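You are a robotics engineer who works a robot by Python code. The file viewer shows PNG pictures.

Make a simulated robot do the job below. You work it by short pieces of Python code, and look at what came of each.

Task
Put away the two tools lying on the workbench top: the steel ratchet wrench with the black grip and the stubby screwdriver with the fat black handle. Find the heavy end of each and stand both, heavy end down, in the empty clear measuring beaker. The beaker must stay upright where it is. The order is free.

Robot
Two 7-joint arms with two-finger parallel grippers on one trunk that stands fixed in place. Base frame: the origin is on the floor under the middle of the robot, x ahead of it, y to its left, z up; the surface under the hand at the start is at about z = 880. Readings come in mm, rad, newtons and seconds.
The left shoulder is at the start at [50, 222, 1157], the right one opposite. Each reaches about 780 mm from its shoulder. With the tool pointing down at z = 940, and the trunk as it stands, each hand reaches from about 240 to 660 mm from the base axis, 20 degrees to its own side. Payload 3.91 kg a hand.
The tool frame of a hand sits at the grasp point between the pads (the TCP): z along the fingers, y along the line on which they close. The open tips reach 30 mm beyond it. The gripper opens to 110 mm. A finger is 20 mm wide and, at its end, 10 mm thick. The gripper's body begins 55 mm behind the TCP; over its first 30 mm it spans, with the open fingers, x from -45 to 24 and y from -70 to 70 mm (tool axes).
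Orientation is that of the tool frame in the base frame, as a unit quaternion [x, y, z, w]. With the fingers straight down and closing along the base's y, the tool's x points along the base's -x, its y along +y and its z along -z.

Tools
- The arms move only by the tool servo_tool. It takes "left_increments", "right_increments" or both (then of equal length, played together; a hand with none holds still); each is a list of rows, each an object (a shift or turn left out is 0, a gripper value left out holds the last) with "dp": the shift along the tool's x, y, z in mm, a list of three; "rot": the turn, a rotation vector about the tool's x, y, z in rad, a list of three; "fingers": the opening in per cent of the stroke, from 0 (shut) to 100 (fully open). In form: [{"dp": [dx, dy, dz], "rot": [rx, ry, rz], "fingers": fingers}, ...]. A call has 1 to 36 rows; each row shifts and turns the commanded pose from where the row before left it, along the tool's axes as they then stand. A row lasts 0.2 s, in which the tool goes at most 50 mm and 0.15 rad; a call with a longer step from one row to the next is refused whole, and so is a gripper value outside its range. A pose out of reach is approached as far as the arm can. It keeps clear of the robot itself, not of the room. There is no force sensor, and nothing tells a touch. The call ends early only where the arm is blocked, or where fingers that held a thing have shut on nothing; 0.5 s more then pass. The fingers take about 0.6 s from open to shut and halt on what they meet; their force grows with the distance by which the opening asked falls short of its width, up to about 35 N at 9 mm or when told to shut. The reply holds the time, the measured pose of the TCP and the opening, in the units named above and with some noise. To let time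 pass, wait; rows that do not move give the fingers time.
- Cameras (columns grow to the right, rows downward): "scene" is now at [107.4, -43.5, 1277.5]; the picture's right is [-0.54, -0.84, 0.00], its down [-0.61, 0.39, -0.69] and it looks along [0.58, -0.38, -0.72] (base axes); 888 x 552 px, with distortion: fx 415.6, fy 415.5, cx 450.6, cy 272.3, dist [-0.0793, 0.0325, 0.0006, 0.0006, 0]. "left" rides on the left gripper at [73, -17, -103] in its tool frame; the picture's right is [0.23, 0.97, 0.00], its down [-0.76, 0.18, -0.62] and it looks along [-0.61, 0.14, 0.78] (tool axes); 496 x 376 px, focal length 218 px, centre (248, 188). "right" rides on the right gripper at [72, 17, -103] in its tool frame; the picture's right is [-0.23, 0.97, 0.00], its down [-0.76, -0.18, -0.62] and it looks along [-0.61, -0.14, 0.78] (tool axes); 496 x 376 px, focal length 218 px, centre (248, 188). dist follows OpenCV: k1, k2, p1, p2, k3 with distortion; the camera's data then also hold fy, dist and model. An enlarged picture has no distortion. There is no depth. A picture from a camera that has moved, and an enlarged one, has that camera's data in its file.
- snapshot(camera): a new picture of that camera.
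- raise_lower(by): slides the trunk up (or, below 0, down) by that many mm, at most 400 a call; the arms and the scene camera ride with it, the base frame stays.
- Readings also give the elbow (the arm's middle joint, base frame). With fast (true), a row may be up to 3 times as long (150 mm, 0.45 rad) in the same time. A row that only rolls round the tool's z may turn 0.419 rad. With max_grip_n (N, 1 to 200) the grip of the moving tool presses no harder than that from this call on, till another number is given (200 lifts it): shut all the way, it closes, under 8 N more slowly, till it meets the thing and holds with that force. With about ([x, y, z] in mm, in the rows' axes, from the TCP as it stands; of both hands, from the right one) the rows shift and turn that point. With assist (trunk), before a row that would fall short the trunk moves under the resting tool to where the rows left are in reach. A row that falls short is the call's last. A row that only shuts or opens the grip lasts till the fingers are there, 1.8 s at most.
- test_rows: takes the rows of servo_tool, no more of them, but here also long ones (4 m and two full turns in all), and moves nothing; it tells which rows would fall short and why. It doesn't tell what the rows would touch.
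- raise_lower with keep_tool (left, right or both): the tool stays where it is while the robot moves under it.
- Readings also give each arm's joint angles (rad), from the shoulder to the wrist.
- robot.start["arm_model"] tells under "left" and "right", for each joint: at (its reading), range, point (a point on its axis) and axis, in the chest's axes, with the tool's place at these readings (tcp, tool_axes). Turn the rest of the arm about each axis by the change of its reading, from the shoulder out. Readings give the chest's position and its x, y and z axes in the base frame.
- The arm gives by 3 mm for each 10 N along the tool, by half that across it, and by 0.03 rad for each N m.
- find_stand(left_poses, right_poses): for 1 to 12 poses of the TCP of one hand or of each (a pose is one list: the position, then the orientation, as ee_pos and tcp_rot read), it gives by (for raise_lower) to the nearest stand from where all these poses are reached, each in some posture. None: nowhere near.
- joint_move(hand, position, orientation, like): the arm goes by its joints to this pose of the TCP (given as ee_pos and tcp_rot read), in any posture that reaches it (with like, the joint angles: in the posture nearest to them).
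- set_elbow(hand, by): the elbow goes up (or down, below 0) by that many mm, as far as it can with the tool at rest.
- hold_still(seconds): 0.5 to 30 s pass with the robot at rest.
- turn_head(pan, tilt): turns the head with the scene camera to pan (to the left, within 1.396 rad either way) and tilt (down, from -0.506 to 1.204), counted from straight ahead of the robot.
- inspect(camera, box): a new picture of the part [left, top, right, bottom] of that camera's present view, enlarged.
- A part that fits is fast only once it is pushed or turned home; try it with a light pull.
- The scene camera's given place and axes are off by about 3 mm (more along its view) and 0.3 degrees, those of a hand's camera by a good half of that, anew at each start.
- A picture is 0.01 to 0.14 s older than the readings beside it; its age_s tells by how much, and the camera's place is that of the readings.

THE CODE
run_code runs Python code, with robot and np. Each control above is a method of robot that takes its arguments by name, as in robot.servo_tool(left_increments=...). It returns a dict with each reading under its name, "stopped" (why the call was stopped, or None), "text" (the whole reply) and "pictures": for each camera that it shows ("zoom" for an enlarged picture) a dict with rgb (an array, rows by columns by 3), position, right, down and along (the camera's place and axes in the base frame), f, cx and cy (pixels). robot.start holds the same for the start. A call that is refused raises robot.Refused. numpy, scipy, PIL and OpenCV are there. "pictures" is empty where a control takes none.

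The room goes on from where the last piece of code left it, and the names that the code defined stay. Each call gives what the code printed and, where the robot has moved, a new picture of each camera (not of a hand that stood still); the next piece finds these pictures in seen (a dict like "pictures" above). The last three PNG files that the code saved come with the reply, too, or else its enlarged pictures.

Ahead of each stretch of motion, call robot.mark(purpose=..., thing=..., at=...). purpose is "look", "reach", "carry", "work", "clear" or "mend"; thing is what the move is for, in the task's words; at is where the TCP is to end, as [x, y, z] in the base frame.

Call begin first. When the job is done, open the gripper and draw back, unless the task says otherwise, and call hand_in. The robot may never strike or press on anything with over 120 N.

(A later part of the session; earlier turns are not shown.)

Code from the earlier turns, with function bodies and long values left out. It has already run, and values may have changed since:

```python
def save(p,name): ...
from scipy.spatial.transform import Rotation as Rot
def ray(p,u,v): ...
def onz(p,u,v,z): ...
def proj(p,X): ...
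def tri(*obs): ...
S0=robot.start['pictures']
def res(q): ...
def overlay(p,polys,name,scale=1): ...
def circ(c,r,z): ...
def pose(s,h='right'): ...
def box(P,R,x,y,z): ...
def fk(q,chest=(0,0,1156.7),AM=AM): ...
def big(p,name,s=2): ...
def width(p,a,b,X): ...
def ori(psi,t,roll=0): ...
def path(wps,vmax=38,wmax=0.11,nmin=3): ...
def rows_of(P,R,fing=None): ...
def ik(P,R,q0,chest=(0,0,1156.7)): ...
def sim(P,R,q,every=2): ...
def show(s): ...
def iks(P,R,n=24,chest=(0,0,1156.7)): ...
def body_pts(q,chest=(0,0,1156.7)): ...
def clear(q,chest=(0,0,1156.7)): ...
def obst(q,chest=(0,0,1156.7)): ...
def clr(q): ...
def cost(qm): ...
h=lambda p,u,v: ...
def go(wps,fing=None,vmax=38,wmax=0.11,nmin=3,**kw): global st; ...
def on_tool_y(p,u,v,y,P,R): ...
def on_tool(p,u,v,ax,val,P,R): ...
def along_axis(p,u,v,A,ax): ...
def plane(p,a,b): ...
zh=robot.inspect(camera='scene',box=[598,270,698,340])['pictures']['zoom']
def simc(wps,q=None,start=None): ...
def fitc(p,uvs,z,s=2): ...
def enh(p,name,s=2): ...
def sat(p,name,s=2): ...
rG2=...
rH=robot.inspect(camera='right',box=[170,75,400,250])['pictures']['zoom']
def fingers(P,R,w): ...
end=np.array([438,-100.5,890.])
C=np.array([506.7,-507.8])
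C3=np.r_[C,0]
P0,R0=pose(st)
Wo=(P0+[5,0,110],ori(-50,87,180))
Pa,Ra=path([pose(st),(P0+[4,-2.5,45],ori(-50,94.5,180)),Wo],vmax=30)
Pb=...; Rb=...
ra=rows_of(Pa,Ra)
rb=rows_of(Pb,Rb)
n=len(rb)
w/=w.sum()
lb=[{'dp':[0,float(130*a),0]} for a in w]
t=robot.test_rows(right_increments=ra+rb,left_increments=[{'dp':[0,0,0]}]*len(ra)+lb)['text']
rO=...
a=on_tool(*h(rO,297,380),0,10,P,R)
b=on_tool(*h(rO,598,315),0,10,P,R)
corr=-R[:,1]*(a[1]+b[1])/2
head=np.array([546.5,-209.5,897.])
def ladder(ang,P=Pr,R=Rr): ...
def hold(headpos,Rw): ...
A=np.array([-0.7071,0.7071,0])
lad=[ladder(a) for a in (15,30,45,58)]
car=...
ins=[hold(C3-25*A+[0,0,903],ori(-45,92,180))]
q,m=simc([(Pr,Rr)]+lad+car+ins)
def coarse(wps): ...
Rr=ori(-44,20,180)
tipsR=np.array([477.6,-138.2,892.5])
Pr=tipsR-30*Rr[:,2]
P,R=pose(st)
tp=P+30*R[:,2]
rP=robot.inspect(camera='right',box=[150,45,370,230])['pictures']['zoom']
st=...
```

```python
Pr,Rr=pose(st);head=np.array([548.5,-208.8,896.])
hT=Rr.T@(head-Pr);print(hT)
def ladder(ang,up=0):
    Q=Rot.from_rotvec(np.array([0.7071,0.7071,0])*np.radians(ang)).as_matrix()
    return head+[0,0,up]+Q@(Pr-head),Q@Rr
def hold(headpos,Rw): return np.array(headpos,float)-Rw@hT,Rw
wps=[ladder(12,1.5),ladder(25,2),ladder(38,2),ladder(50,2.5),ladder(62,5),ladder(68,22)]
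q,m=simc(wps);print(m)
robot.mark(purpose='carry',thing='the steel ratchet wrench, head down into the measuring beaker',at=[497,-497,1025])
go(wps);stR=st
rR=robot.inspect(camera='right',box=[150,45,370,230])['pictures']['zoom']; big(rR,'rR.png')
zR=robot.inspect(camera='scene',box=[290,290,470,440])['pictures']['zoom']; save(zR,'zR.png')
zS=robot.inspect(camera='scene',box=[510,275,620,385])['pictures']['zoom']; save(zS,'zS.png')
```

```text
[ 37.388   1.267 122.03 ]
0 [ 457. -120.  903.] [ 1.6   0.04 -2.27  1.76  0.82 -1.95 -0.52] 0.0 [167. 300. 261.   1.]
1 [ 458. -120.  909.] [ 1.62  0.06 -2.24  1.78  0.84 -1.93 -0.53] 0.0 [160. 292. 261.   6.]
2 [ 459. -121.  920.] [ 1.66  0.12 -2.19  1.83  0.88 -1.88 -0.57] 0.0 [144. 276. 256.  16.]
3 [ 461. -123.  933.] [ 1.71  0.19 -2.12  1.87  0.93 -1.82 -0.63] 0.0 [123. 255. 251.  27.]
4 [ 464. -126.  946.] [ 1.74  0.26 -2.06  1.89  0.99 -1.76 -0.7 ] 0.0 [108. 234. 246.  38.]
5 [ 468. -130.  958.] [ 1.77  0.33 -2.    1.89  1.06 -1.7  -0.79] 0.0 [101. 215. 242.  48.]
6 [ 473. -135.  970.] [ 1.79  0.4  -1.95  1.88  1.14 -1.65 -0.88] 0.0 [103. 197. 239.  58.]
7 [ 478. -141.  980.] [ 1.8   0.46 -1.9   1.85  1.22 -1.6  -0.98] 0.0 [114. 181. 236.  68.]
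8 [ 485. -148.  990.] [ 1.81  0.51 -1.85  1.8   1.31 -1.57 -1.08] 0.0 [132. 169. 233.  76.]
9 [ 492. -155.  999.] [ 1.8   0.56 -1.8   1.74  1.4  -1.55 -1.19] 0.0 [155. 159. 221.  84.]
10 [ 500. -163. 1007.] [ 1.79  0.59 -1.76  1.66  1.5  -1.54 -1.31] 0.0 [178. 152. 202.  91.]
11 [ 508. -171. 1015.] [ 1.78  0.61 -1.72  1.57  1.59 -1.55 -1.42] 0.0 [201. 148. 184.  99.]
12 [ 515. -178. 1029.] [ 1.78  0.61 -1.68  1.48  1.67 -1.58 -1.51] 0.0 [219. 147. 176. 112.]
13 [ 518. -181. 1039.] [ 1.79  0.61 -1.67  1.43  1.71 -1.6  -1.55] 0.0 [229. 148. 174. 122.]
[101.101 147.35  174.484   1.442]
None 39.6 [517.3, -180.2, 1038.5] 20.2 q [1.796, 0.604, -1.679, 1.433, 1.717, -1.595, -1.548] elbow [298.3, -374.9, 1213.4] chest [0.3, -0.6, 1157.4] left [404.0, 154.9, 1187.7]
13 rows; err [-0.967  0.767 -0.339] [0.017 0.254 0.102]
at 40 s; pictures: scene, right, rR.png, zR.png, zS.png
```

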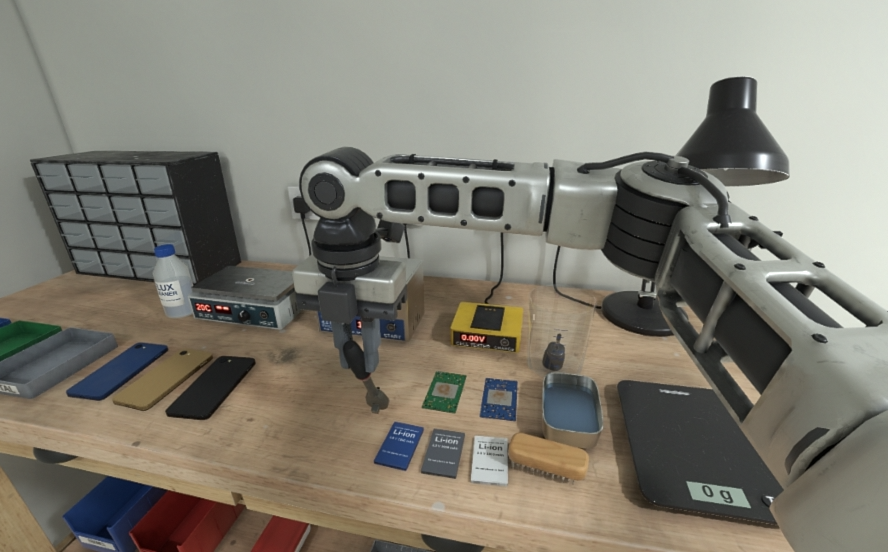

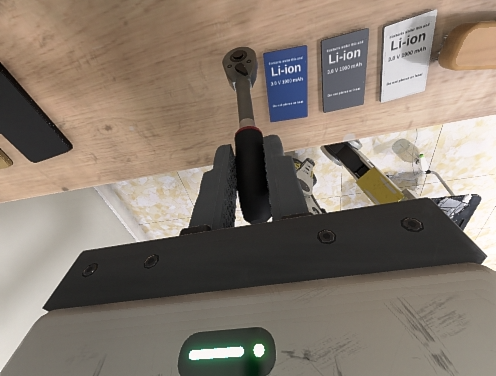

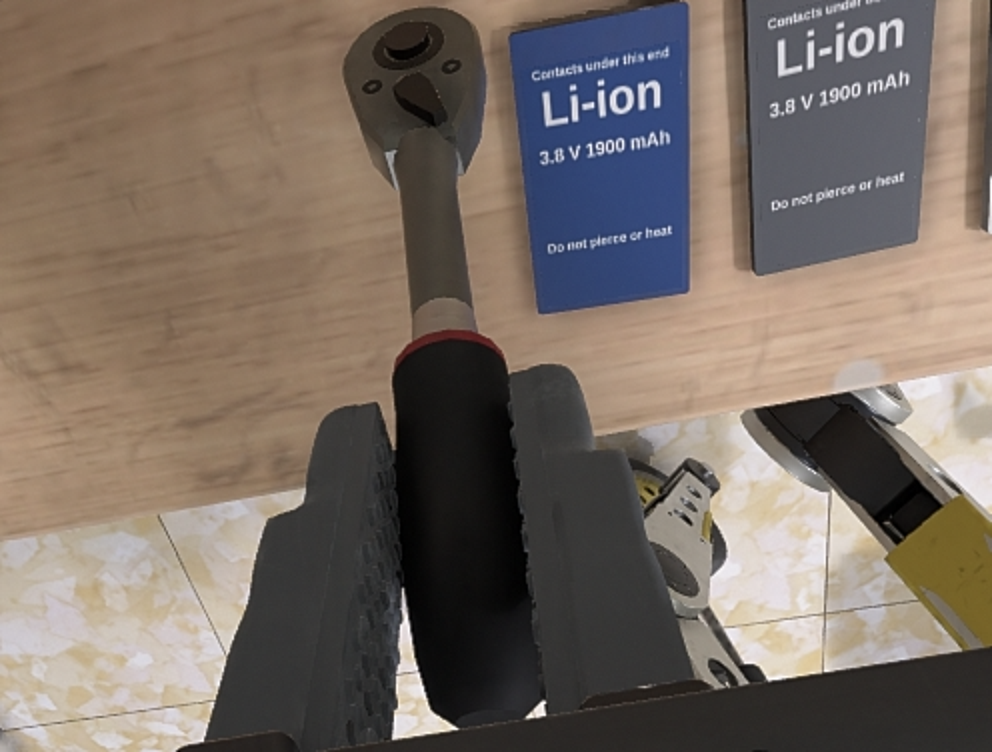

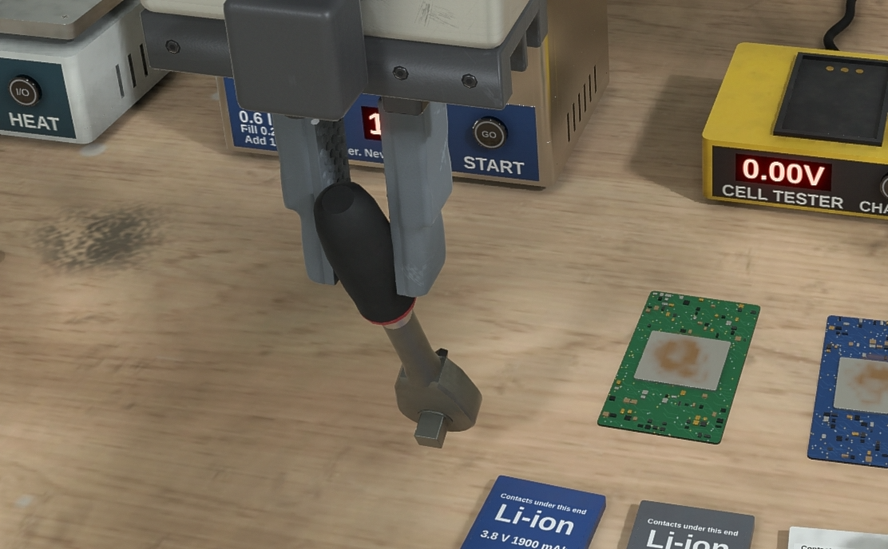

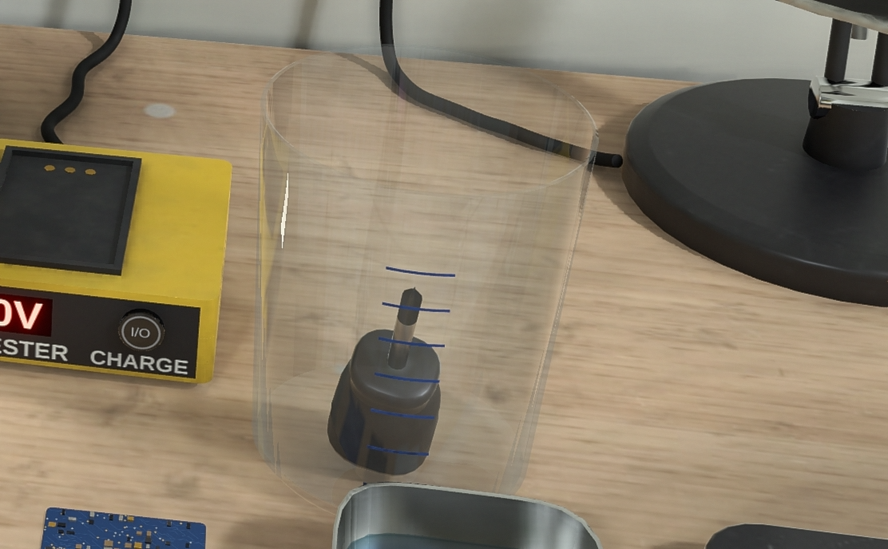

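```python
for a,b,z in [((378,203),(504,215),920),((400,166),(472,171),932),((376,170),(505,178),932)]:
    d=onz(zh,*a,z)-onz(zh,*b,z);print('hinge az',np.degrees(np.arctan2(d[1],d[0])),np.linalg.norm(d))
d=onz(S0['right'],378/6,180+373/6,932)-onz(S0['right'],315/6,180+351/6,932);print(np.degrees(np.arctan2(d[1],d[0])),np.linalg.norm(d))
zh2=robot.inspect(camera='scene',box=[625,150,705,200])['pictures']['zoom']; save(zh2,'zh2.png')
P,R=pose(st)
# wrench model in the tool frame
hT=np.array([39.0,0.8,121.5]);gT=Rr.T@(np.array([467.0,-128.5,892.])-Pr);gT[1]=0
u=(hT-gT)/np.linalg.norm(hT-gT);yv=np.array([0,1.,0]);w=np.cross(yv,u);w/=np.linalg.norm(w);print(gT,u,np.degrees(np.arctan2(u[0],u[2])))
def ring(c,a,b,r): t=np.linspace(0,2*np.pi,25);return c+r*np.outer(np.cos(t),a)+r*np.outer(np.sin(t),b)
RM=[ring(hT+7.5*w,u,yv,15.7),ring(hT-6.5*w,u,yv,15.7),ring(hT+10.5*w,u,yv,5),ring(hT-17*w,u,yv,6),ring(hT-26*u,w,yv,10),ring(hT-18*u+7*w,w,yv,4),ring(hT-50*u,w,yv,6.3),ring(hT-84*u,w,yv,10.3),ring(hT-100*u,w,yv,11.3),ring(hT-118*u,w,yv,11.5),ring(hT-135*u,w,yv,10.5),ring(hT-152*u,w,yv,7)]
overlay(zR,[r_@R.T+P for r_ in RM],'o1.png');overlay(rR,[(r_+[0,1.5,0])@R.T+P for r_ in RM],'o2.png',2)
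sdb=np.array([486.6,-488,935.5]);sda=np.array([-0.34,0.326,0.882])
def sd_dist(X):
    s=(X-sdb)@sda;rad=np.linalg.norm(X-sdb-np.outer(s,sda),axis=1)
    prof=np.array([(-54,0),(-52.3,9),(-48.7,15),(-45,17.5),(-38,17.7),(-30,17.7),(-22,17.5),(-17,16.3),(-10,15),(-3,14.5),(0,11),(5,3),(15,3),(25,3),(35,3),(44,1)])
    d=np.hypot(s[:,None]-prof[:,0],rad[:,None]-prof[:,1]).min(1)
    return np.where((rad<np.interp(s,prof[:,0],prof[:,1],0,0)),-d,d)
FP=np.array([[x,y,z] for x in (-10,10) for y in (-1,1) for z in (30,20,8,0,-20)],float)
def gaps(Pw,Rw,op=21):
    X=np.vstack(RM)@Rw.T+Pw;inside=X[:,2]<1012
    wall=(42.5+7.5*(X[:,2]-885)/125-np.linalg.norm(X[:,:2]-C,axis=1))
    F=FP.copy();F[:,1]*=op/2+np.where(F[:,2]>8,10,15);F=F@Rw.T+Pw
    fw=np.hypot(50-np.linalg.norm(F[:,:2]-C,axis=1),np.maximum(F[:,2]-1010,0))
    hd=np.arange(len(X))<150
    return dict(low=round(X[:,2].min(),1),headwall=round(wall[hd].min(),1),gripwall=round(np.min(wall[inside&~hd],initial=99),1),sd=round(sd_dist(X).min(),1),fing=round(fw.min(),1))
for a_,t in [(-26,88),(-27,88),(-28,87),(-28,85),(-28,83),(-29,82)]:
    print(a_,t,gaps(*hold(C3+a_*A+[0,0,902.5],ori(-45,t,180)),30))
```

```text
hinge az 44.41881377775233 31.248513162860824
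hinge az 47.79430127798715 17.997206061617664
hinge az 48.8736659030562 32.28865837617042
38.57406676892945 18.092784254925125
[-5.991  0.    16.1  ] [0.393 0.007 0.92 ] 23.115657327857633
-26 88 {'low': np.float64(885.5), 'headwall': np.float64(3.4), 'gripwall': np.float64(15.2), 'sd': np.float64(-1.1), 'fing': np.float64(10.0)}
-27 88 {'low': np.float64(885.5), 'headwall': np.float64(2.4), 'gripwall': np.float64(16.2), 'sd': np.float64(1.6), 'fing': np.float64(10.6)}
-28 87 {'low': np.float64(885.5), 'headwall': np.float64(1.3), 'gripwall': np.float64(15.3), 'sd': np.float64(2.3), 'fing': np.float64(9.7)}
-28 85 {'low': np.float64(885.6), 'headwall': np.float64(0.9), 'gripwall': np.float64(11.7), 'sd': np.float64(2.2), 'fing': np.float64(6.6)}
-28 83 {'low': np.float64(885.7), 'headwall': np.float64(0.6), 'gripwall': np.float64(8.2), 'sd': np.float64(2.4), 'fing': np.float64(3.8)}
-29 82 {'low': np.float64(885.7), 'headwall': np.float64(-0.6), 'gripwall': np.float64(7.4), 'sd': np.float64(3.5), 'fing': np.float64(3.1)}
at 40 s; pictures: zh2.png, o1.png, o2.png
```

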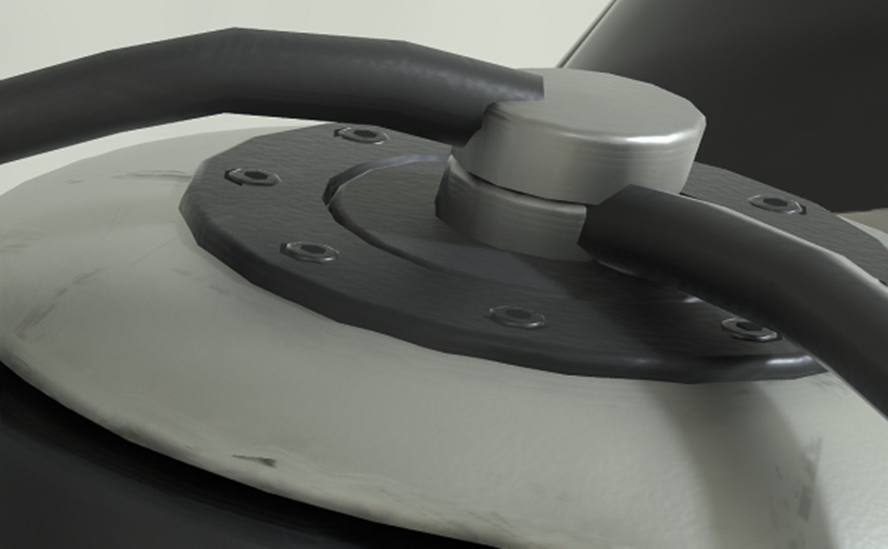

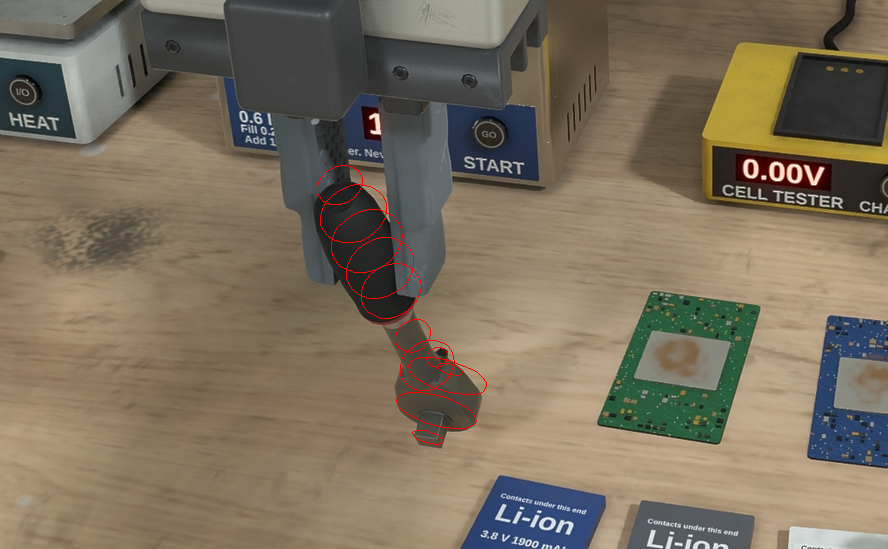

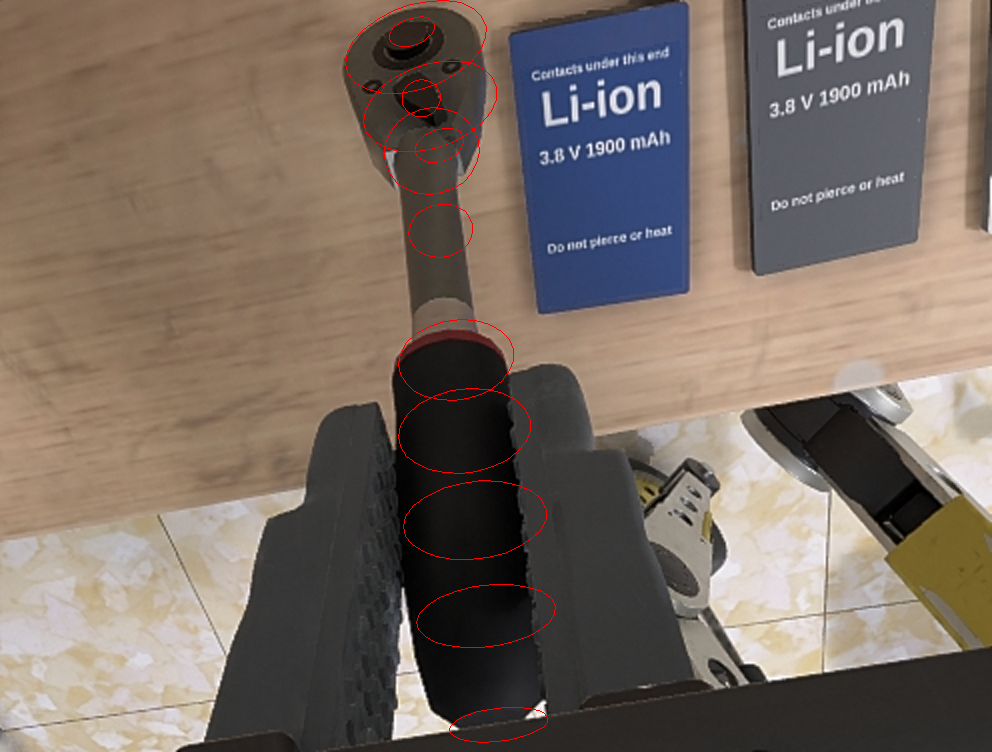

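```python
hT=np.array([38.2,0.5,121.5]);u=(hT-gT)/np.linalg.norm(hT-gT);w=np.cross([0,1.,0],u);w/=np.linalg.norm(w);yv=np.cross(u,w)
RM=[ring(hT+7.5*w,u,yv,15.7),ring(hT-6.5*w,u,yv,15.7),ring(hT+10.5*w,u,yv,5),ring(hT-17.5*w,u,yv,6),ring(hT-26*u,w,yv,10),ring(hT-18*u+7*w,w,yv,4),ring(hT-50*u,w,yv,6.3),ring(hT-84*u,w,yv,10.3),ring(hT-100*u,w,yv,11.3),ring(hT-109*u,w,yv,11.4),ring(hT-118*u,w,yv,11.5),ring(hT-135*u,w,yv,10.5),ring(hT-152*u,w,yv,7)]
N=np.array([0.7071,0.7071,0]);Z=np.array([0,0,1.])
def rori(beta):
    b=np.radians(beta);uw=-(np.cos(b)*Z+np.sin(b)*N);ww=A/np.linalg.norm(A)
    return Rot.from_matrix(np.stack([uw,ww,np.cross(uw,ww)],1)@np.stack([u,w,yv],1).T).as_matrix()
for a_,b_,be in [(-21,-4,8),(-20,-4,8),(-19,-4,8),(-19,-4,9),(-19,-6,10),(-18,-4,9),(-19,-2,18)]:
    print(a_,b_,be,gaps(*hold(C3+a_*A+b_*N+901*Z,rori(be)),28))
hp=P+R@hT
Wh=hold(C3-12*A-6*N+1048*Z,rori(8));Wf=hold(C3-19.5*A-4*N+901*Z,rori(8))
wps=[hold([548,-255,965],ori(-89,97,180)),hold([545,-330,1010],ori(-134,105,180)),hold([533,-420,1042],Rot.from_rotvec(np.radians(4)*np.cross(Z,N)).as_matrix()@ori(-180,111,180)),Wh]
q,m=simc(wps+[Wf]);print(m)
Pp,Rp=path([pose(st)]+wps,38,0.135);print(len(Pp))
print(robot.test_rows(right_increments=rows_of(Pp,Rp)+coarse([Wh,Wf]))['text'])
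```

```text
-21 -4 8 {'low': np.float64(885.4), 'headwall': np.float64(3.7), 'gripwall': np.float64(14.7), 'sd': np.float64(2.1), 'fing': np.float64(4.6)}
-20 -4 8 {'low': np.float64(885.4), 'headwall': np.float64(4.6), 'gripwall': np.float64(15.6), 'sd': np.float64(1.1), 'fing': np.float64(5.2)}
-19 -4 8 {'low': np.float64(885.4), 'headwall': np.float64(5.6), 'gripwall': np.float64(16.5), 'sd': np.float64(0.1), 'fing': np.float64(5.9)}
-19 -4 9 {'low': np.float64(885.4), 'headwall': np.float64(5.6), 'gripwall': np.float64(15.5), 'sd': np.float64(0.1), 'fing': np.float64(4.5)}
-19 -6 10 {'low': np.float64(885.4), 'headwall': np.float64(5.0), 'gripwall': np.float64(15.5), 'sd': np.float64(0.2), 'fing': np.float64(4.8)}
-18 -4 9 {'low': np.float64(885.4), 'headwall': np.float64(6.5), 'gripwall': np.float64(16.3), 'sd': np.float64(-2.0), 'fing': np.float64(5.2)}
-19 -2 18 {'low': np.float64(885.3), 'headwall': np.float64(6.0), 'gripwall': np.float64(-0.4), 'sd': np.float64(0.3), 'fing': np.float64(1.1)}
0 [ 517. -180. 1038.] [ 1.8   0.61 -1.68  1.44  1.72 -1.6  -1.55] 0.0 [227. 148. 176. 122.]
1 [ 520. -182. 1041.] [ 1.8   0.6  -1.68  1.42  1.72 -1.6  -1.52] 0.0 [230. 149. 176. 125.]
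2 [ 524. -186. 1047.] [ 1.8   0.6  -1.67  1.38  1.74 -1.61 -1.47] 0.0 [238. 150. 177. 130.]
3 [ 530. -191. 1054.] [ 1.81  0.59 -1.67  1.32  1.76 -1.63 -1.41] 0.0 [248. 151. 174. 137.]
4 [ 536. -198. 1061.] [ 1.82  0.59 -1.67  1.27  1.78 -1.64 -1.35] 0.0 [259. 152. 164. 145.]
5 [ 540. -205. 1069.] [ 1.83  0.59 -1.66  1.23  1.8  -1.66 -1.28] 0.0 [271. 152. 155. 152.]
6 [ 544. -213. 1076.] [ 1.83  0.59 -1.66  1.19  1.82 -1.67 -1.21] 0.0 [284. 152. 146. 159.]
7 [ 547. -222. 1082.] [ 1.84  0.6  -1.66  1.16  1.84 -1.68 -1.14] 0.0 [290. 150. 139. 166.]
8 [ 548. -230. 1089.] [ 1.85  0.62 -1.65  1.14  1.85 -1.68 -1.06] 0.0 [295. 147. 133. 173.]
9 [ 548. -240. 1096.] [ 1.86  0.64 -1.65  1.14  1.86 -1.68 -0.98] 0.0 [300. 142. 128. 180.]
10 [ 549. -252. 1103.] [ 1.88  0.67 -1.65  1.14  1.87 -1.68 -0.9 ] 0.0 [306. 137. 124. 187.]
11 [ 549. -265. 1110.] [ 1.89  0.71 -1.65  1.14  1.88 -1.67 -0.82] 0.0 [314. 132. 122. 194.]
12 [ 549. -278. 1116.] [ 1.9   0.74 -1.65  1.14  1.88 -1.66 -0.74] 0.0 [322. 127. 120. 201.]
13 [ 549. -292. 1123.] [ 1.92  0.77 -1.65  1.15  1.87 -1.65 -0.66] 0.0 [331. 123. 121. 207.]
14 [ 549. -306. 1129.] [ 1.93  0.8  -1.65  1.15  1.87 -1.64 -0.58] 0.0 [341. 120. 123. 213.]
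15 [ 549. -320. 1134.] [ 1.95  0.83 -1.66  1.15  1.85 -1.63 -0.5 ] 0.0 [349. 117. 126. 219.]
16 [ 549. -332. 1140.] [ 1.97  0.85 -1.66  1.16  1.84 -1.62 -0.42] 0.0 [358. 116. 131. 225.]
17 [ 548. -344. 1145.] [ 1.98  0.88 -1.67  1.17  1.82 -1.62 -0.34] 0.0 [365. 111. 137. 230.]
18 [ 546. -356. 1151.] [ 2.    0.9  -1.67  1.18  1.8  -1.61 -0.25] 0.0 [373. 107. 136. 235.]
19 [ 543. -368. 1156.] [ 2.02  0.92 -1.68  1.19  1.77 -1.61 -0.16] 0.0 [380. 103. 132. 241.]
20 [ 540. -380. 1161.] [ 2.04  0.94 -1.69  1.21  1.75 -1.61 -0.07] 0.0 [387. 100. 129. 245.]
21 [ 537. -391. 1165.] [ 2.06  0.96 -1.7   1.22  1.71 -1.62  0.03] 0.0 [394.  98. 128. 249.]
22 [ 534. -403. 1168.] [ 2.08  0.97 -1.72  1.24  1.67 -1.62  0.13] 0.0 [402.  96. 127. 251.]
23 [ 531. -415. 1169.] [ 2.1   0.98 -1.73  1.25  1.63 -1.63  0.24] 0.0 [410.  95. 127. 251.]
24 [ 529. -428. 1170.] [ 2.11  0.99 -1.75  1.25  1.58 -1.65  0.36] 0.0 [416.  93. 128. 252.]
25 [ 526. -443. 1171.] [ 2.13  0.99 -1.77  1.25  1.53 -1.66  0.46] 0.0 [416.  91. 129. 252.]
26 [ 523. -458. 1172.] [ 2.14  0.99 -1.79  1.23  1.49 -1.68  0.56] 0.0 [416.  87. 128. 252.]
27 [ 520. -472. 1173.] [ 2.14  0.99 -1.81  1.21  1.45 -1.7   0.65] 0.0 [416.  77. 126. 253.]
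28 [ 518. -484. 1173.] [ 2.15  0.98 -1.83  1.18  1.42 -1.72  0.72] 0.0 [415.  69. 125. 253.]
29 [ 516. -494. 1173.] [ 2.15  0.97 -1.84  1.16  1.39 -1.73  0.77] 0.0 [415.  63. 124. 253.]
30 [ 515. -499. 1174.] [ 2.15  0.96 -1.85  1.14  1.38 -1.74  0.81] 0.0 [414.  61. 124. 254.]
31 [ 515. -501. 1165.] [ 2.13  0.97 -1.86  1.15  1.37 -1.73  0.85] 0.0 [414.  60. 116. 246.]
32 [ 517. -502. 1133.] [ 2.09  1.01 -1.87  1.21  1.36 -1.68  0.89] 0.0 [418.  60.  84. 214.]
33 [ 519. -503. 1086.] [ 2.01  1.05 -1.89  1.28  1.35 -1.58  0.94] 0.0 [421.  64.  37. 167.]
34 [ 521. -504. 1046.] [ 1.94  1.07 -1.92  1.31  1.33 -1.5   0.98] 0.0 [423.  73.  -3. 127.]
35 [ 522. -504. 1027.] [ 1.9   1.07 -1.93  1.31  1.33 -1.45  1.  ] 0.0 [424.  72. -14. 107.]
[226.941  60.247 -14.    107.48 ]
27
every row is in reach
at 40 s; pictures: scene
```

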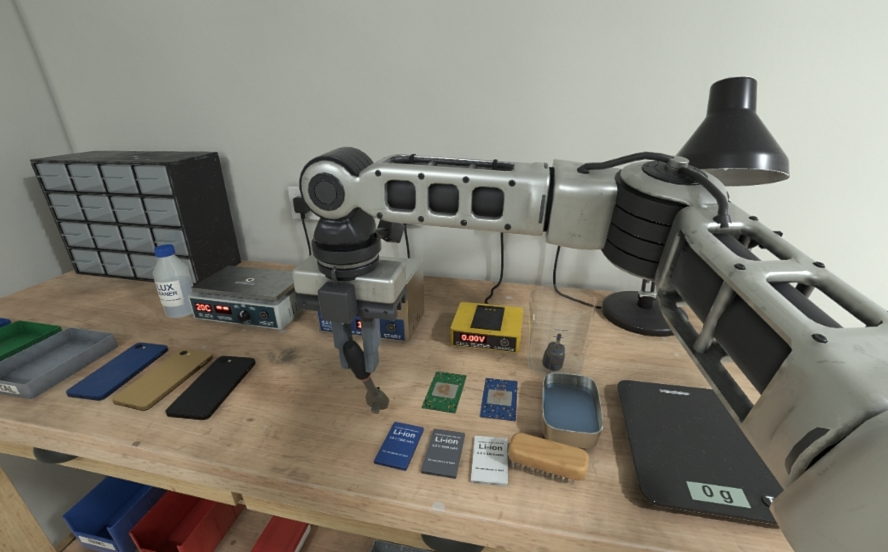

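```python
robot.mark(purpose='carry',thing='the steel ratchet wrench, head down into the measuring beaker',at=[523,-505,1027])
Wh=hold(C3-16*A-6*N+1046*Z,rori(8));wps[-1]=Wh
go(wps,wmax=0.135);stS=st
P,R=pose(st)
rS=robot.inspect(camera='right',box=[150,10,340,154])['pictures']['zoom']
zT=robot.inspect(camera='scene',box=[490,200,660,385])['pictures']['zoom']
overlay(zT,[r_@R.T+P for r_ in RM]+[circ(C,52,1010)],'o1.png');overlay(rS,[r_@R.T+P for r_ in RM[:4]]+[circ(C,52,1010),circ(C,42.5,885)],'o2.png',2)
```

```text
None 45.0 [519.3, -501.5, 1173.5] 20.2 q [2.147, 0.946, -1.862, 1.108, 1.381, -1.738, 0.808] elbow [211.2, -450.6, 1254.8] chest [0.4, -0.8, 1156.4] left [404.1, 154.7, 1186.2]
26 rows; err [1.319 1.029 1.92 ] [ 0.168  0.262 -0.071]
at 45 s; pictures: scene, right, o1.png, o2.png
```

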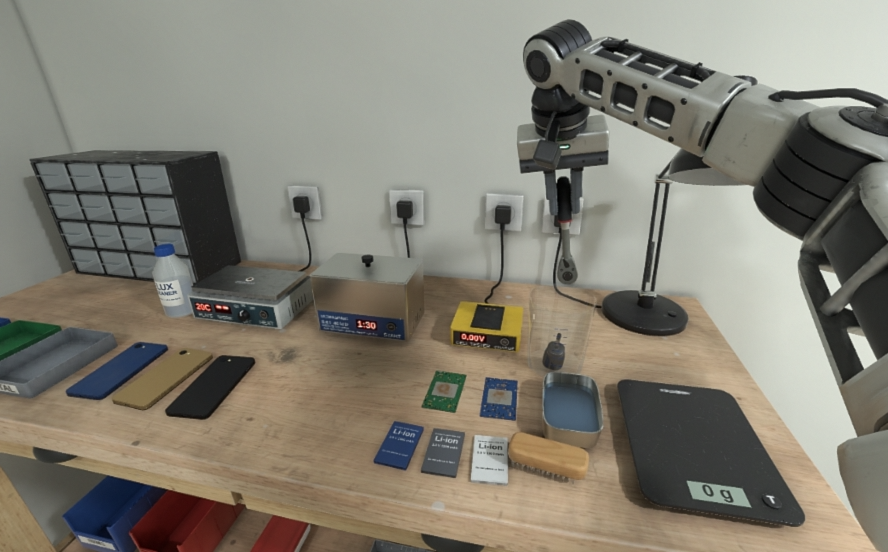

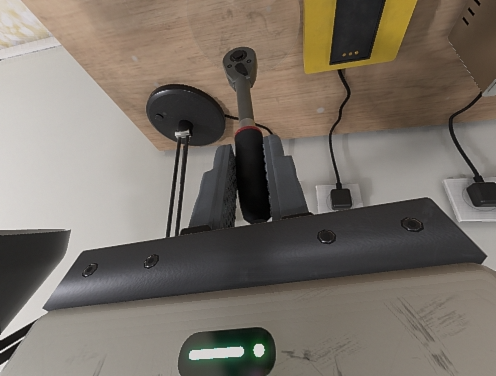

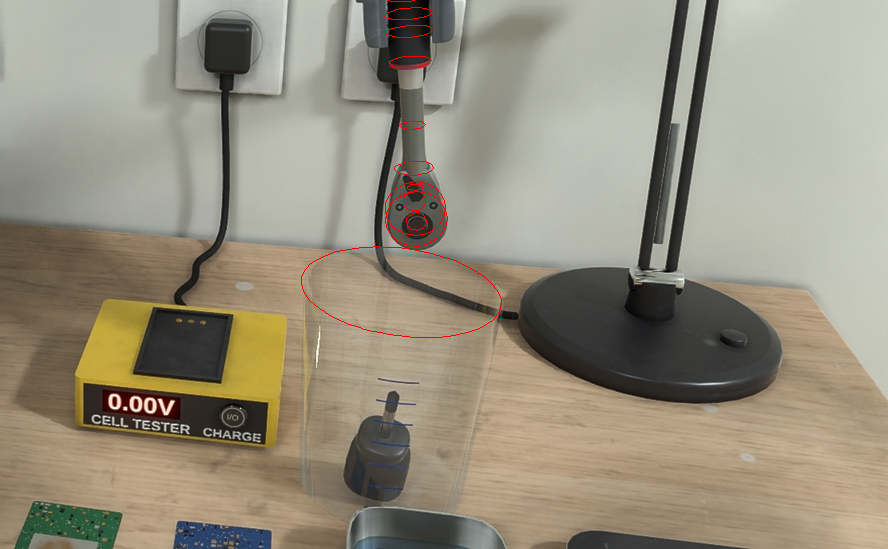

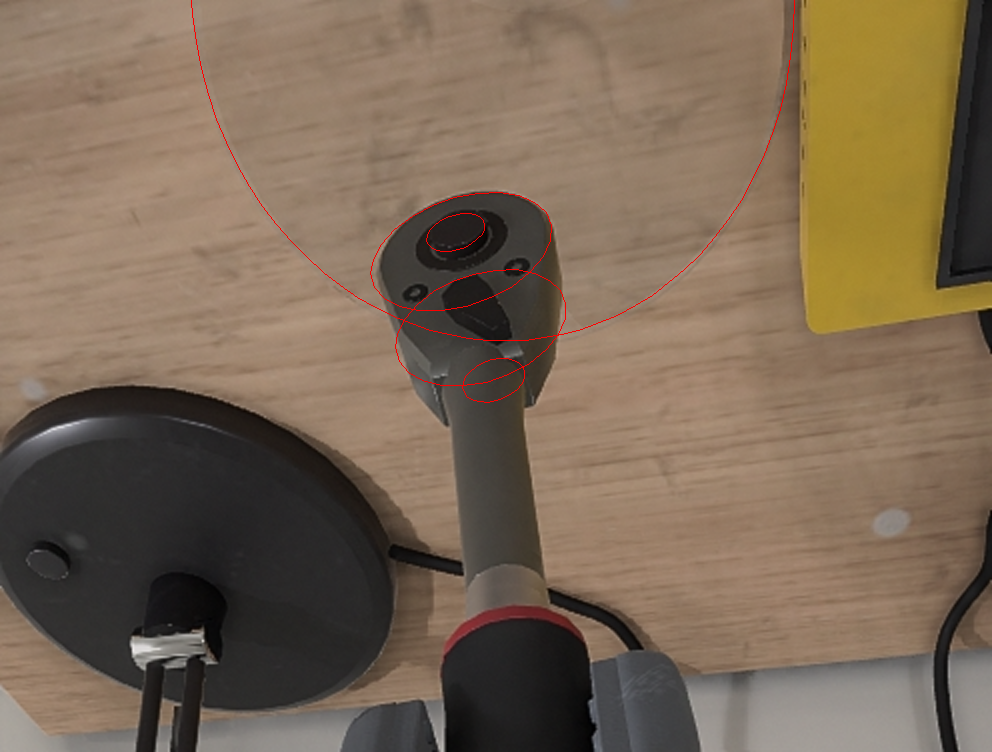

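```python
go([hold(C3-21.5*A-5*N+922*Z,rori(8))],vmax=24);stT=st
P,R=pose(st);hp=P+R@hT;print('head A,B,z',(hp-C3)@A,(hp-C3)@N,hp[2],gaps(P,R))
rT=robot.inspect(camera='right',box=[170,0,315,110])['pictures']['zoom'];big(rT,'rT.png')
zU=robot.inspect(camera='scene',box=[510,275,620,385])['pictures']['zoom']
overlay(zU,[r_@R.T+P for r_ in RM[:4]]+[circ(C,52,1010),circ(C,42.5,885)],'o1.png');overlay(rT,[r_@R.T+P for r_ in RM[:4]]+[circ(C,52,1010),circ(C,42.5,885)],'o2.png',2)
```

```text
None 47.0 [522.2, -507.2, 1046.8] 20.2 q [1.951, 1.07, -1.934, 1.299, 1.339, -1.487, 0.967] elbow [203.4, -474.0, 1210.4] chest [0.3, -0.8, 1156.7] left [404.0, 154.7, 1186.2]
8 rows; err [-0.377 -1.489 -0.78 ] [ 0.107 -0.195 -0.024]
head A,B,z -22.71857428697581 -6.553999121927557 921.2949092100505 {'low': np.float64(905.7), 'headwall': np.float64(2.5), 'gripwall': np.float64(16.3), 'sd': np.float64(7.4), 'fing': np.float64(12.9)}
at 47 s; pictures: scene, right, rT.png, o1.png, o2.png
```

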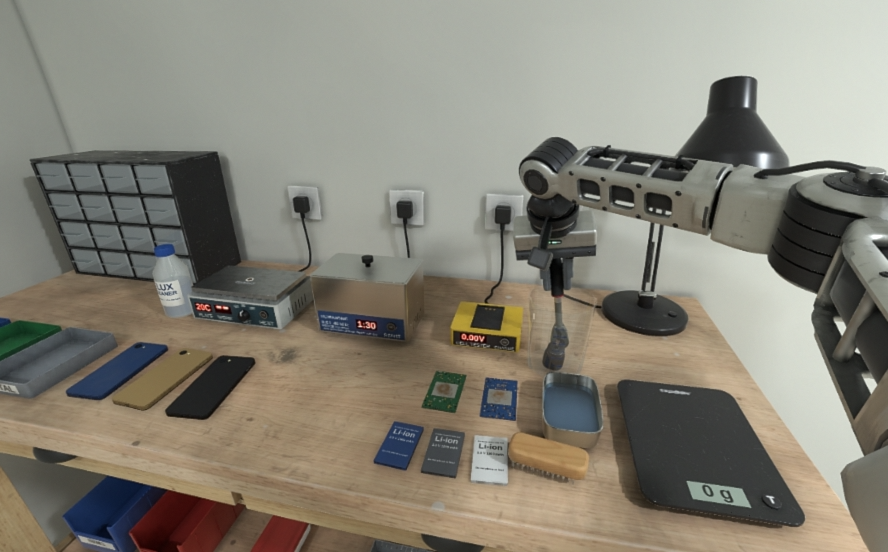

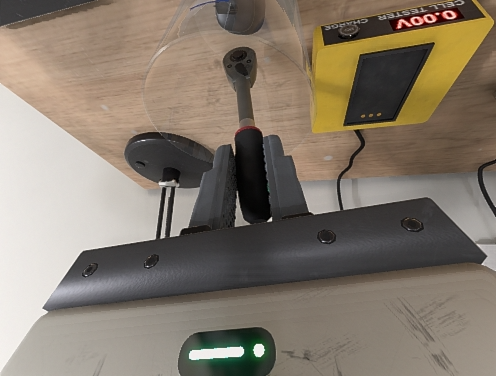

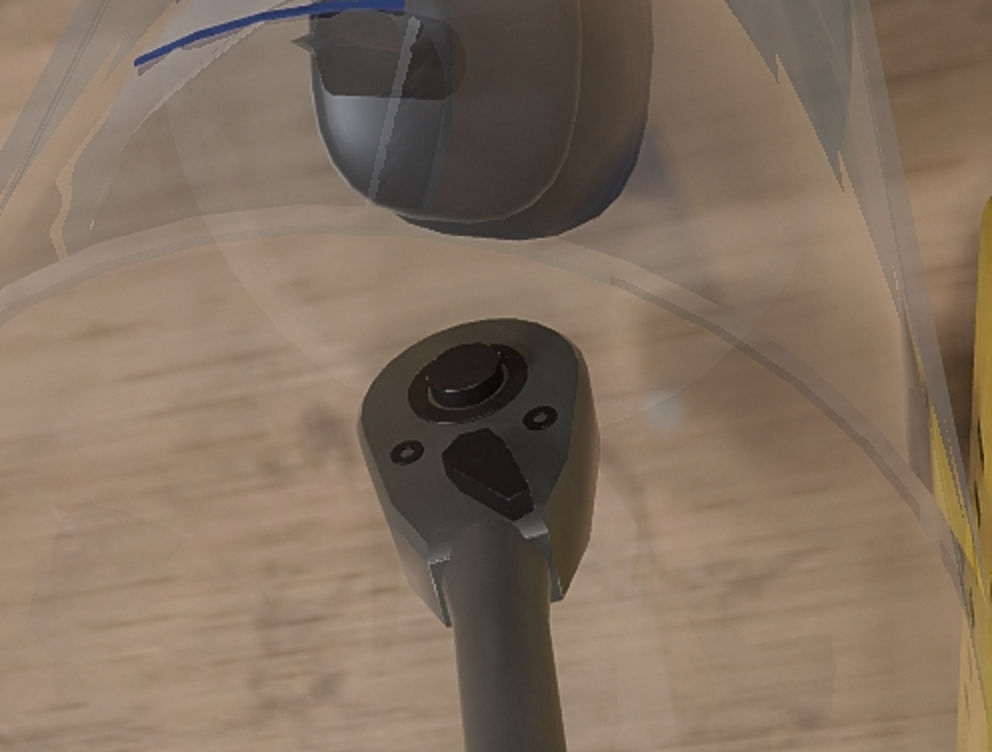

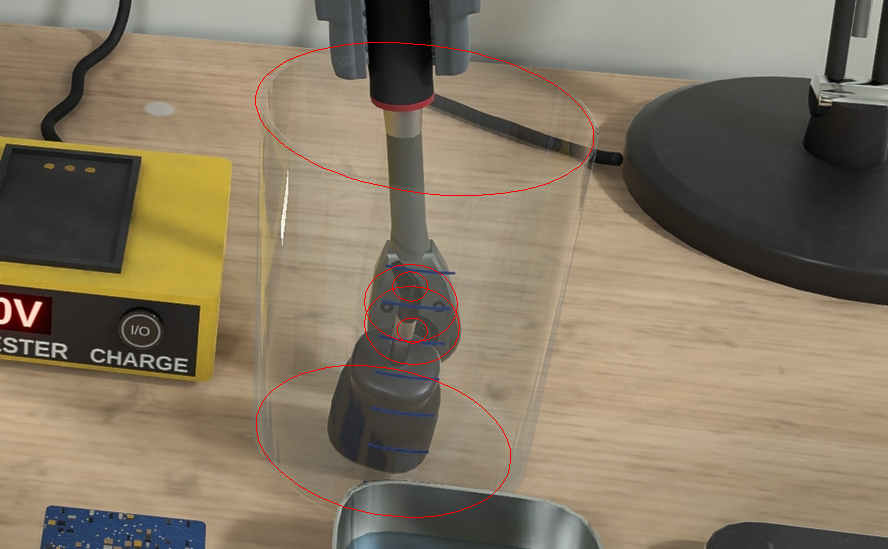

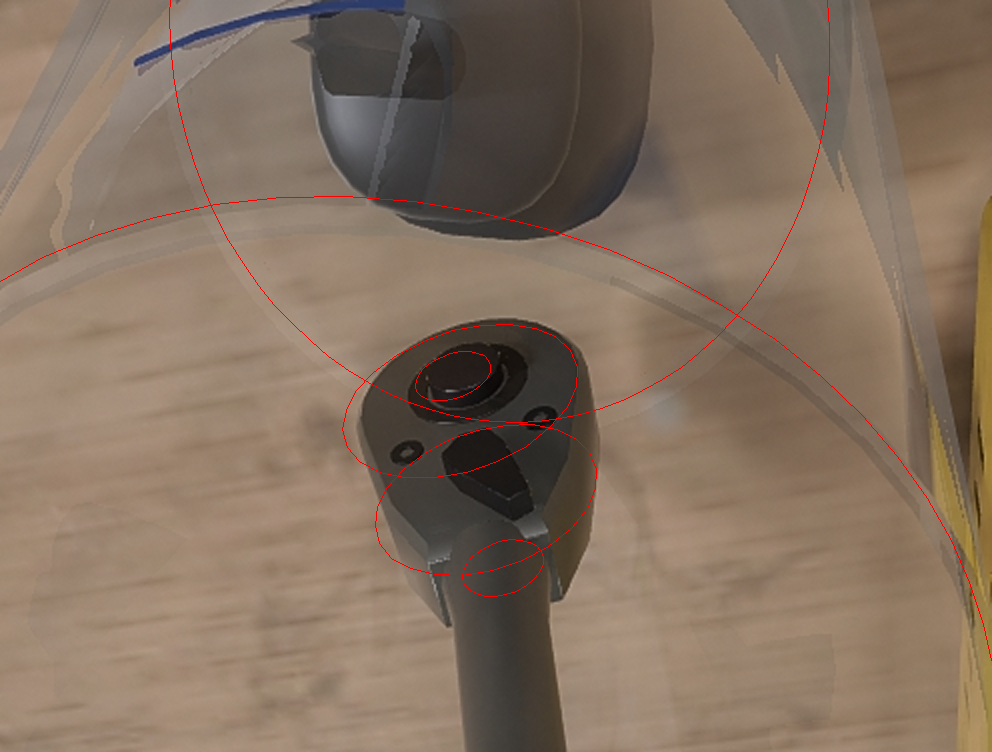

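```python
for z in (905,912,920): X=onz(*h(rT,500,239),z);print(z,(X-C3)@A,(X-C3)@N)
P,R=pose(st)
go([(P+1.0*N-21*Z,R)],vmax=9);stU=st
P,R=pose(st);hp=P+R@hT;print('head A,B,z',(hp-C3)@A,(hp-C3)@N,hp[2],gaps(P,R,28))
rU=robot.inspect(camera='right',box=[170,0,315,110])['pictures']['zoom'];big(rU,'rU.png')
rU2=robot.inspect(camera='right',box=[100,0,400,227])['pictures']['zoom'];big(rU2,'rU2.png')
zV=robot.inspect(camera='scene',box=[505,255,625,385])['pictures']['zoom'];save(zV,'zV.png')
```

```text
905 -5.729494101897919 0.1670854926827507
912 -2.230293817020273 1.463078416269488
920 1.7687922228399005 2.9442131860828855
None 48.2 [523.3, -507.3, 1027.9] 20.2 q [1.908, 1.07, -1.936, 1.306, 1.325, -1.449, 0.99] elbow [203.2, -474.8, 1203.8] chest [-0.1, -0.4, 1156.8] left [403.7, 155.1, 1186.3]
5 rows; err [ 0.393 -0.807  2.1  ] [ 0.183 -0.205  0.022]
head A,B,z -24.020211814991413 -6.210785139926236 902.4922883109873 {'low': np.float64(886.8), 'headwall': np.float64(0.2), 'gripwall': np.float64(13.5), 'sd': np.float64(5.2), 'fing': np.float64(4.2)}
at 48 s; pictures: scene, right, rU.png, rU2.png, zV.png
```

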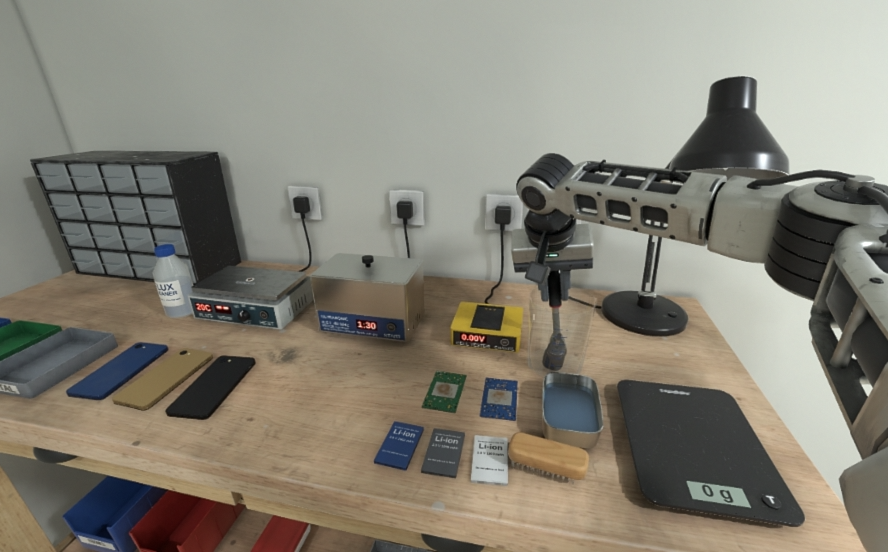

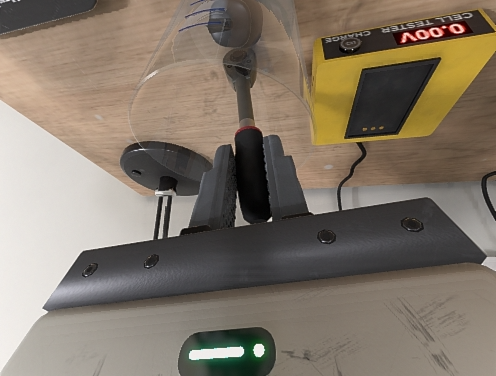

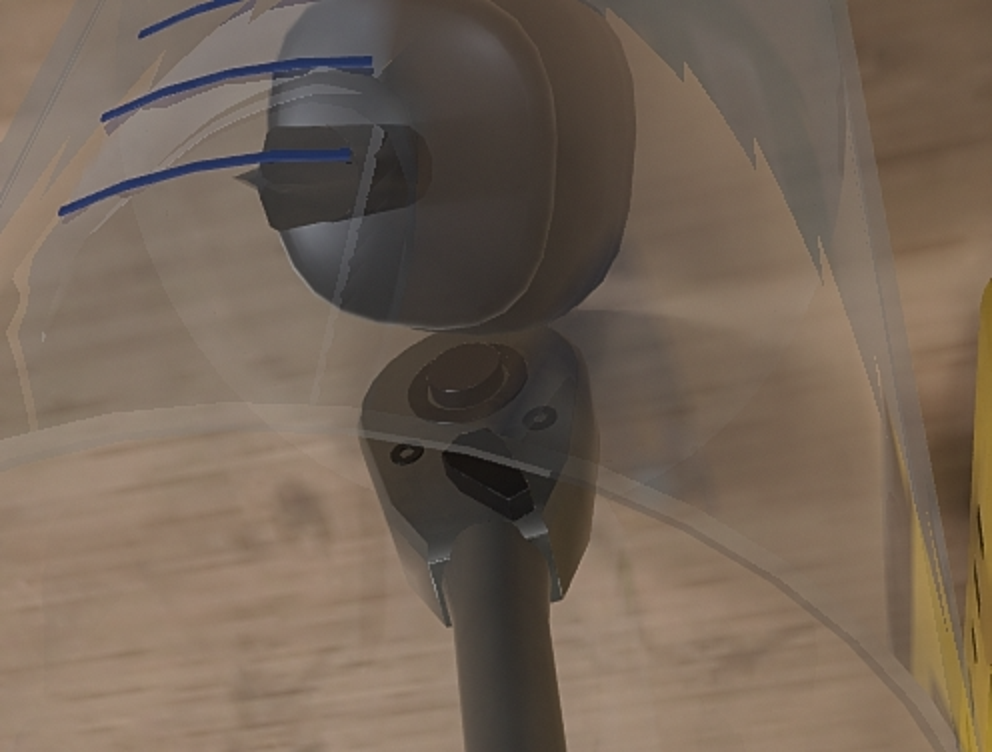

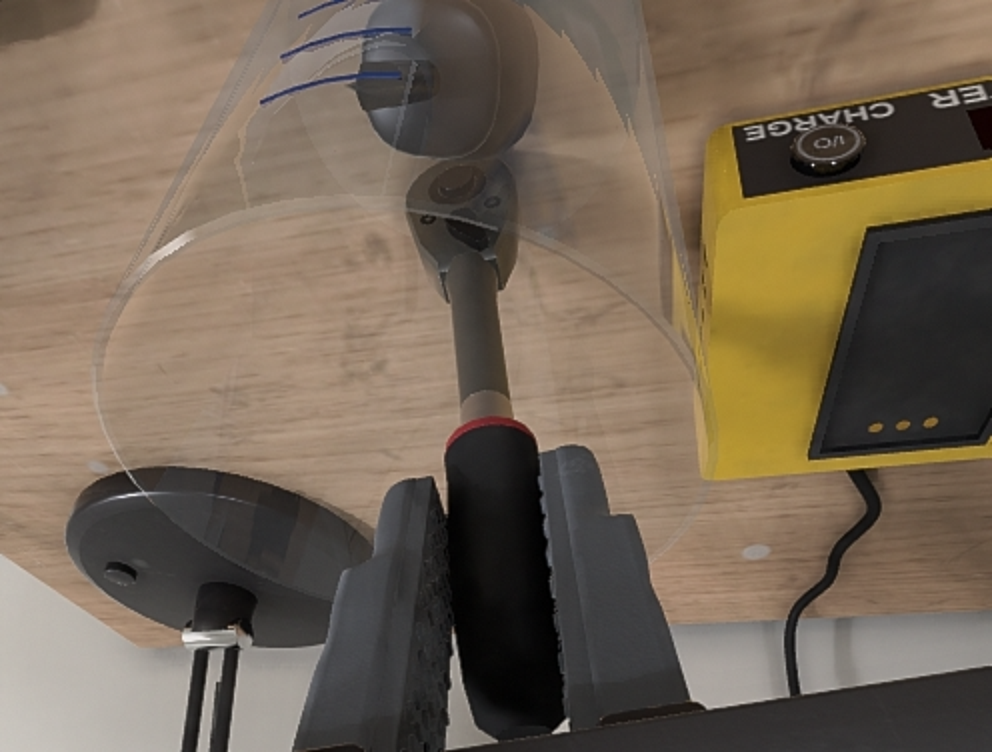

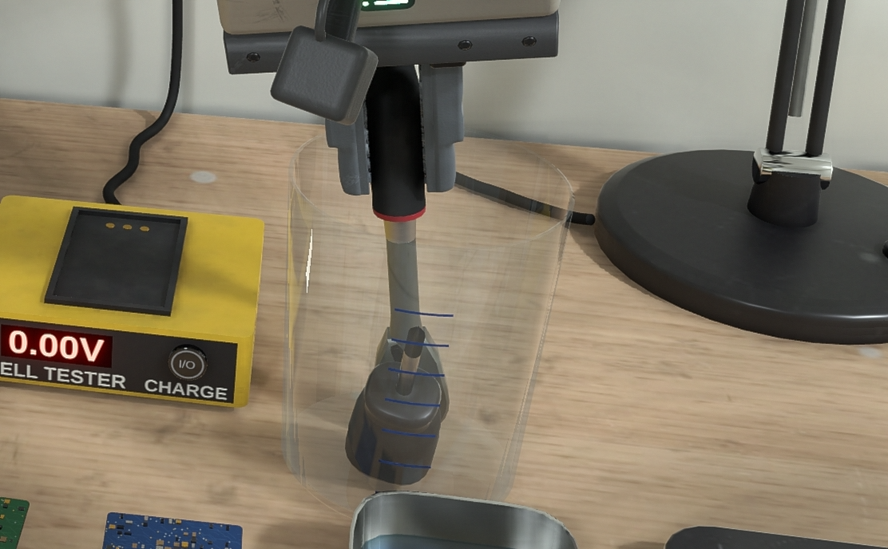

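```python
robot.mark(purpose='clear',thing='the steel ratchet wrench in the measuring beaker',at=[470,-420,1140])
P,R=pose(st);up=-(R@u)
def row(d,f): return {'dp':[float(a) for a in R.T@np.array(d,float)],'fingers':float(f)}
rows=[row(-0.7*Z,17),row(-0.3*Z,22),row([0,0,0],26),row(6*up,26),row(10*up,26),row(8*up+1*N,29),row(3*N+1*Z,35),row(3*N+1*Z,41),row(3*N+1*Z,47),row(2*N+1*Z,53)]
st=robot.servo_tool(right_increments=rows);show(st);stV=st
rV=robot.inspect(camera='right',box=[100,0,400,227])['pictures']['zoom'];big(rV,'rV.png')
zW=robot.inspect(camera='scene',box=[505,255,625,385])['pictures']['zoom'];save(zW,'zW.png')
```

```text
None 51.0 [533.0, -495.9, 1052.8] 57.7 q [1.929, 1.019, -1.899, 1.253, 1.346, -1.504, 0.967] elbow [212.0, -466.8, 1211.6] chest [0.2, -0.6, 1156.7] left [403.9, 154.9, 1186.2]
at 51 s; pictures: scene, right, rV.png, zW.png
```

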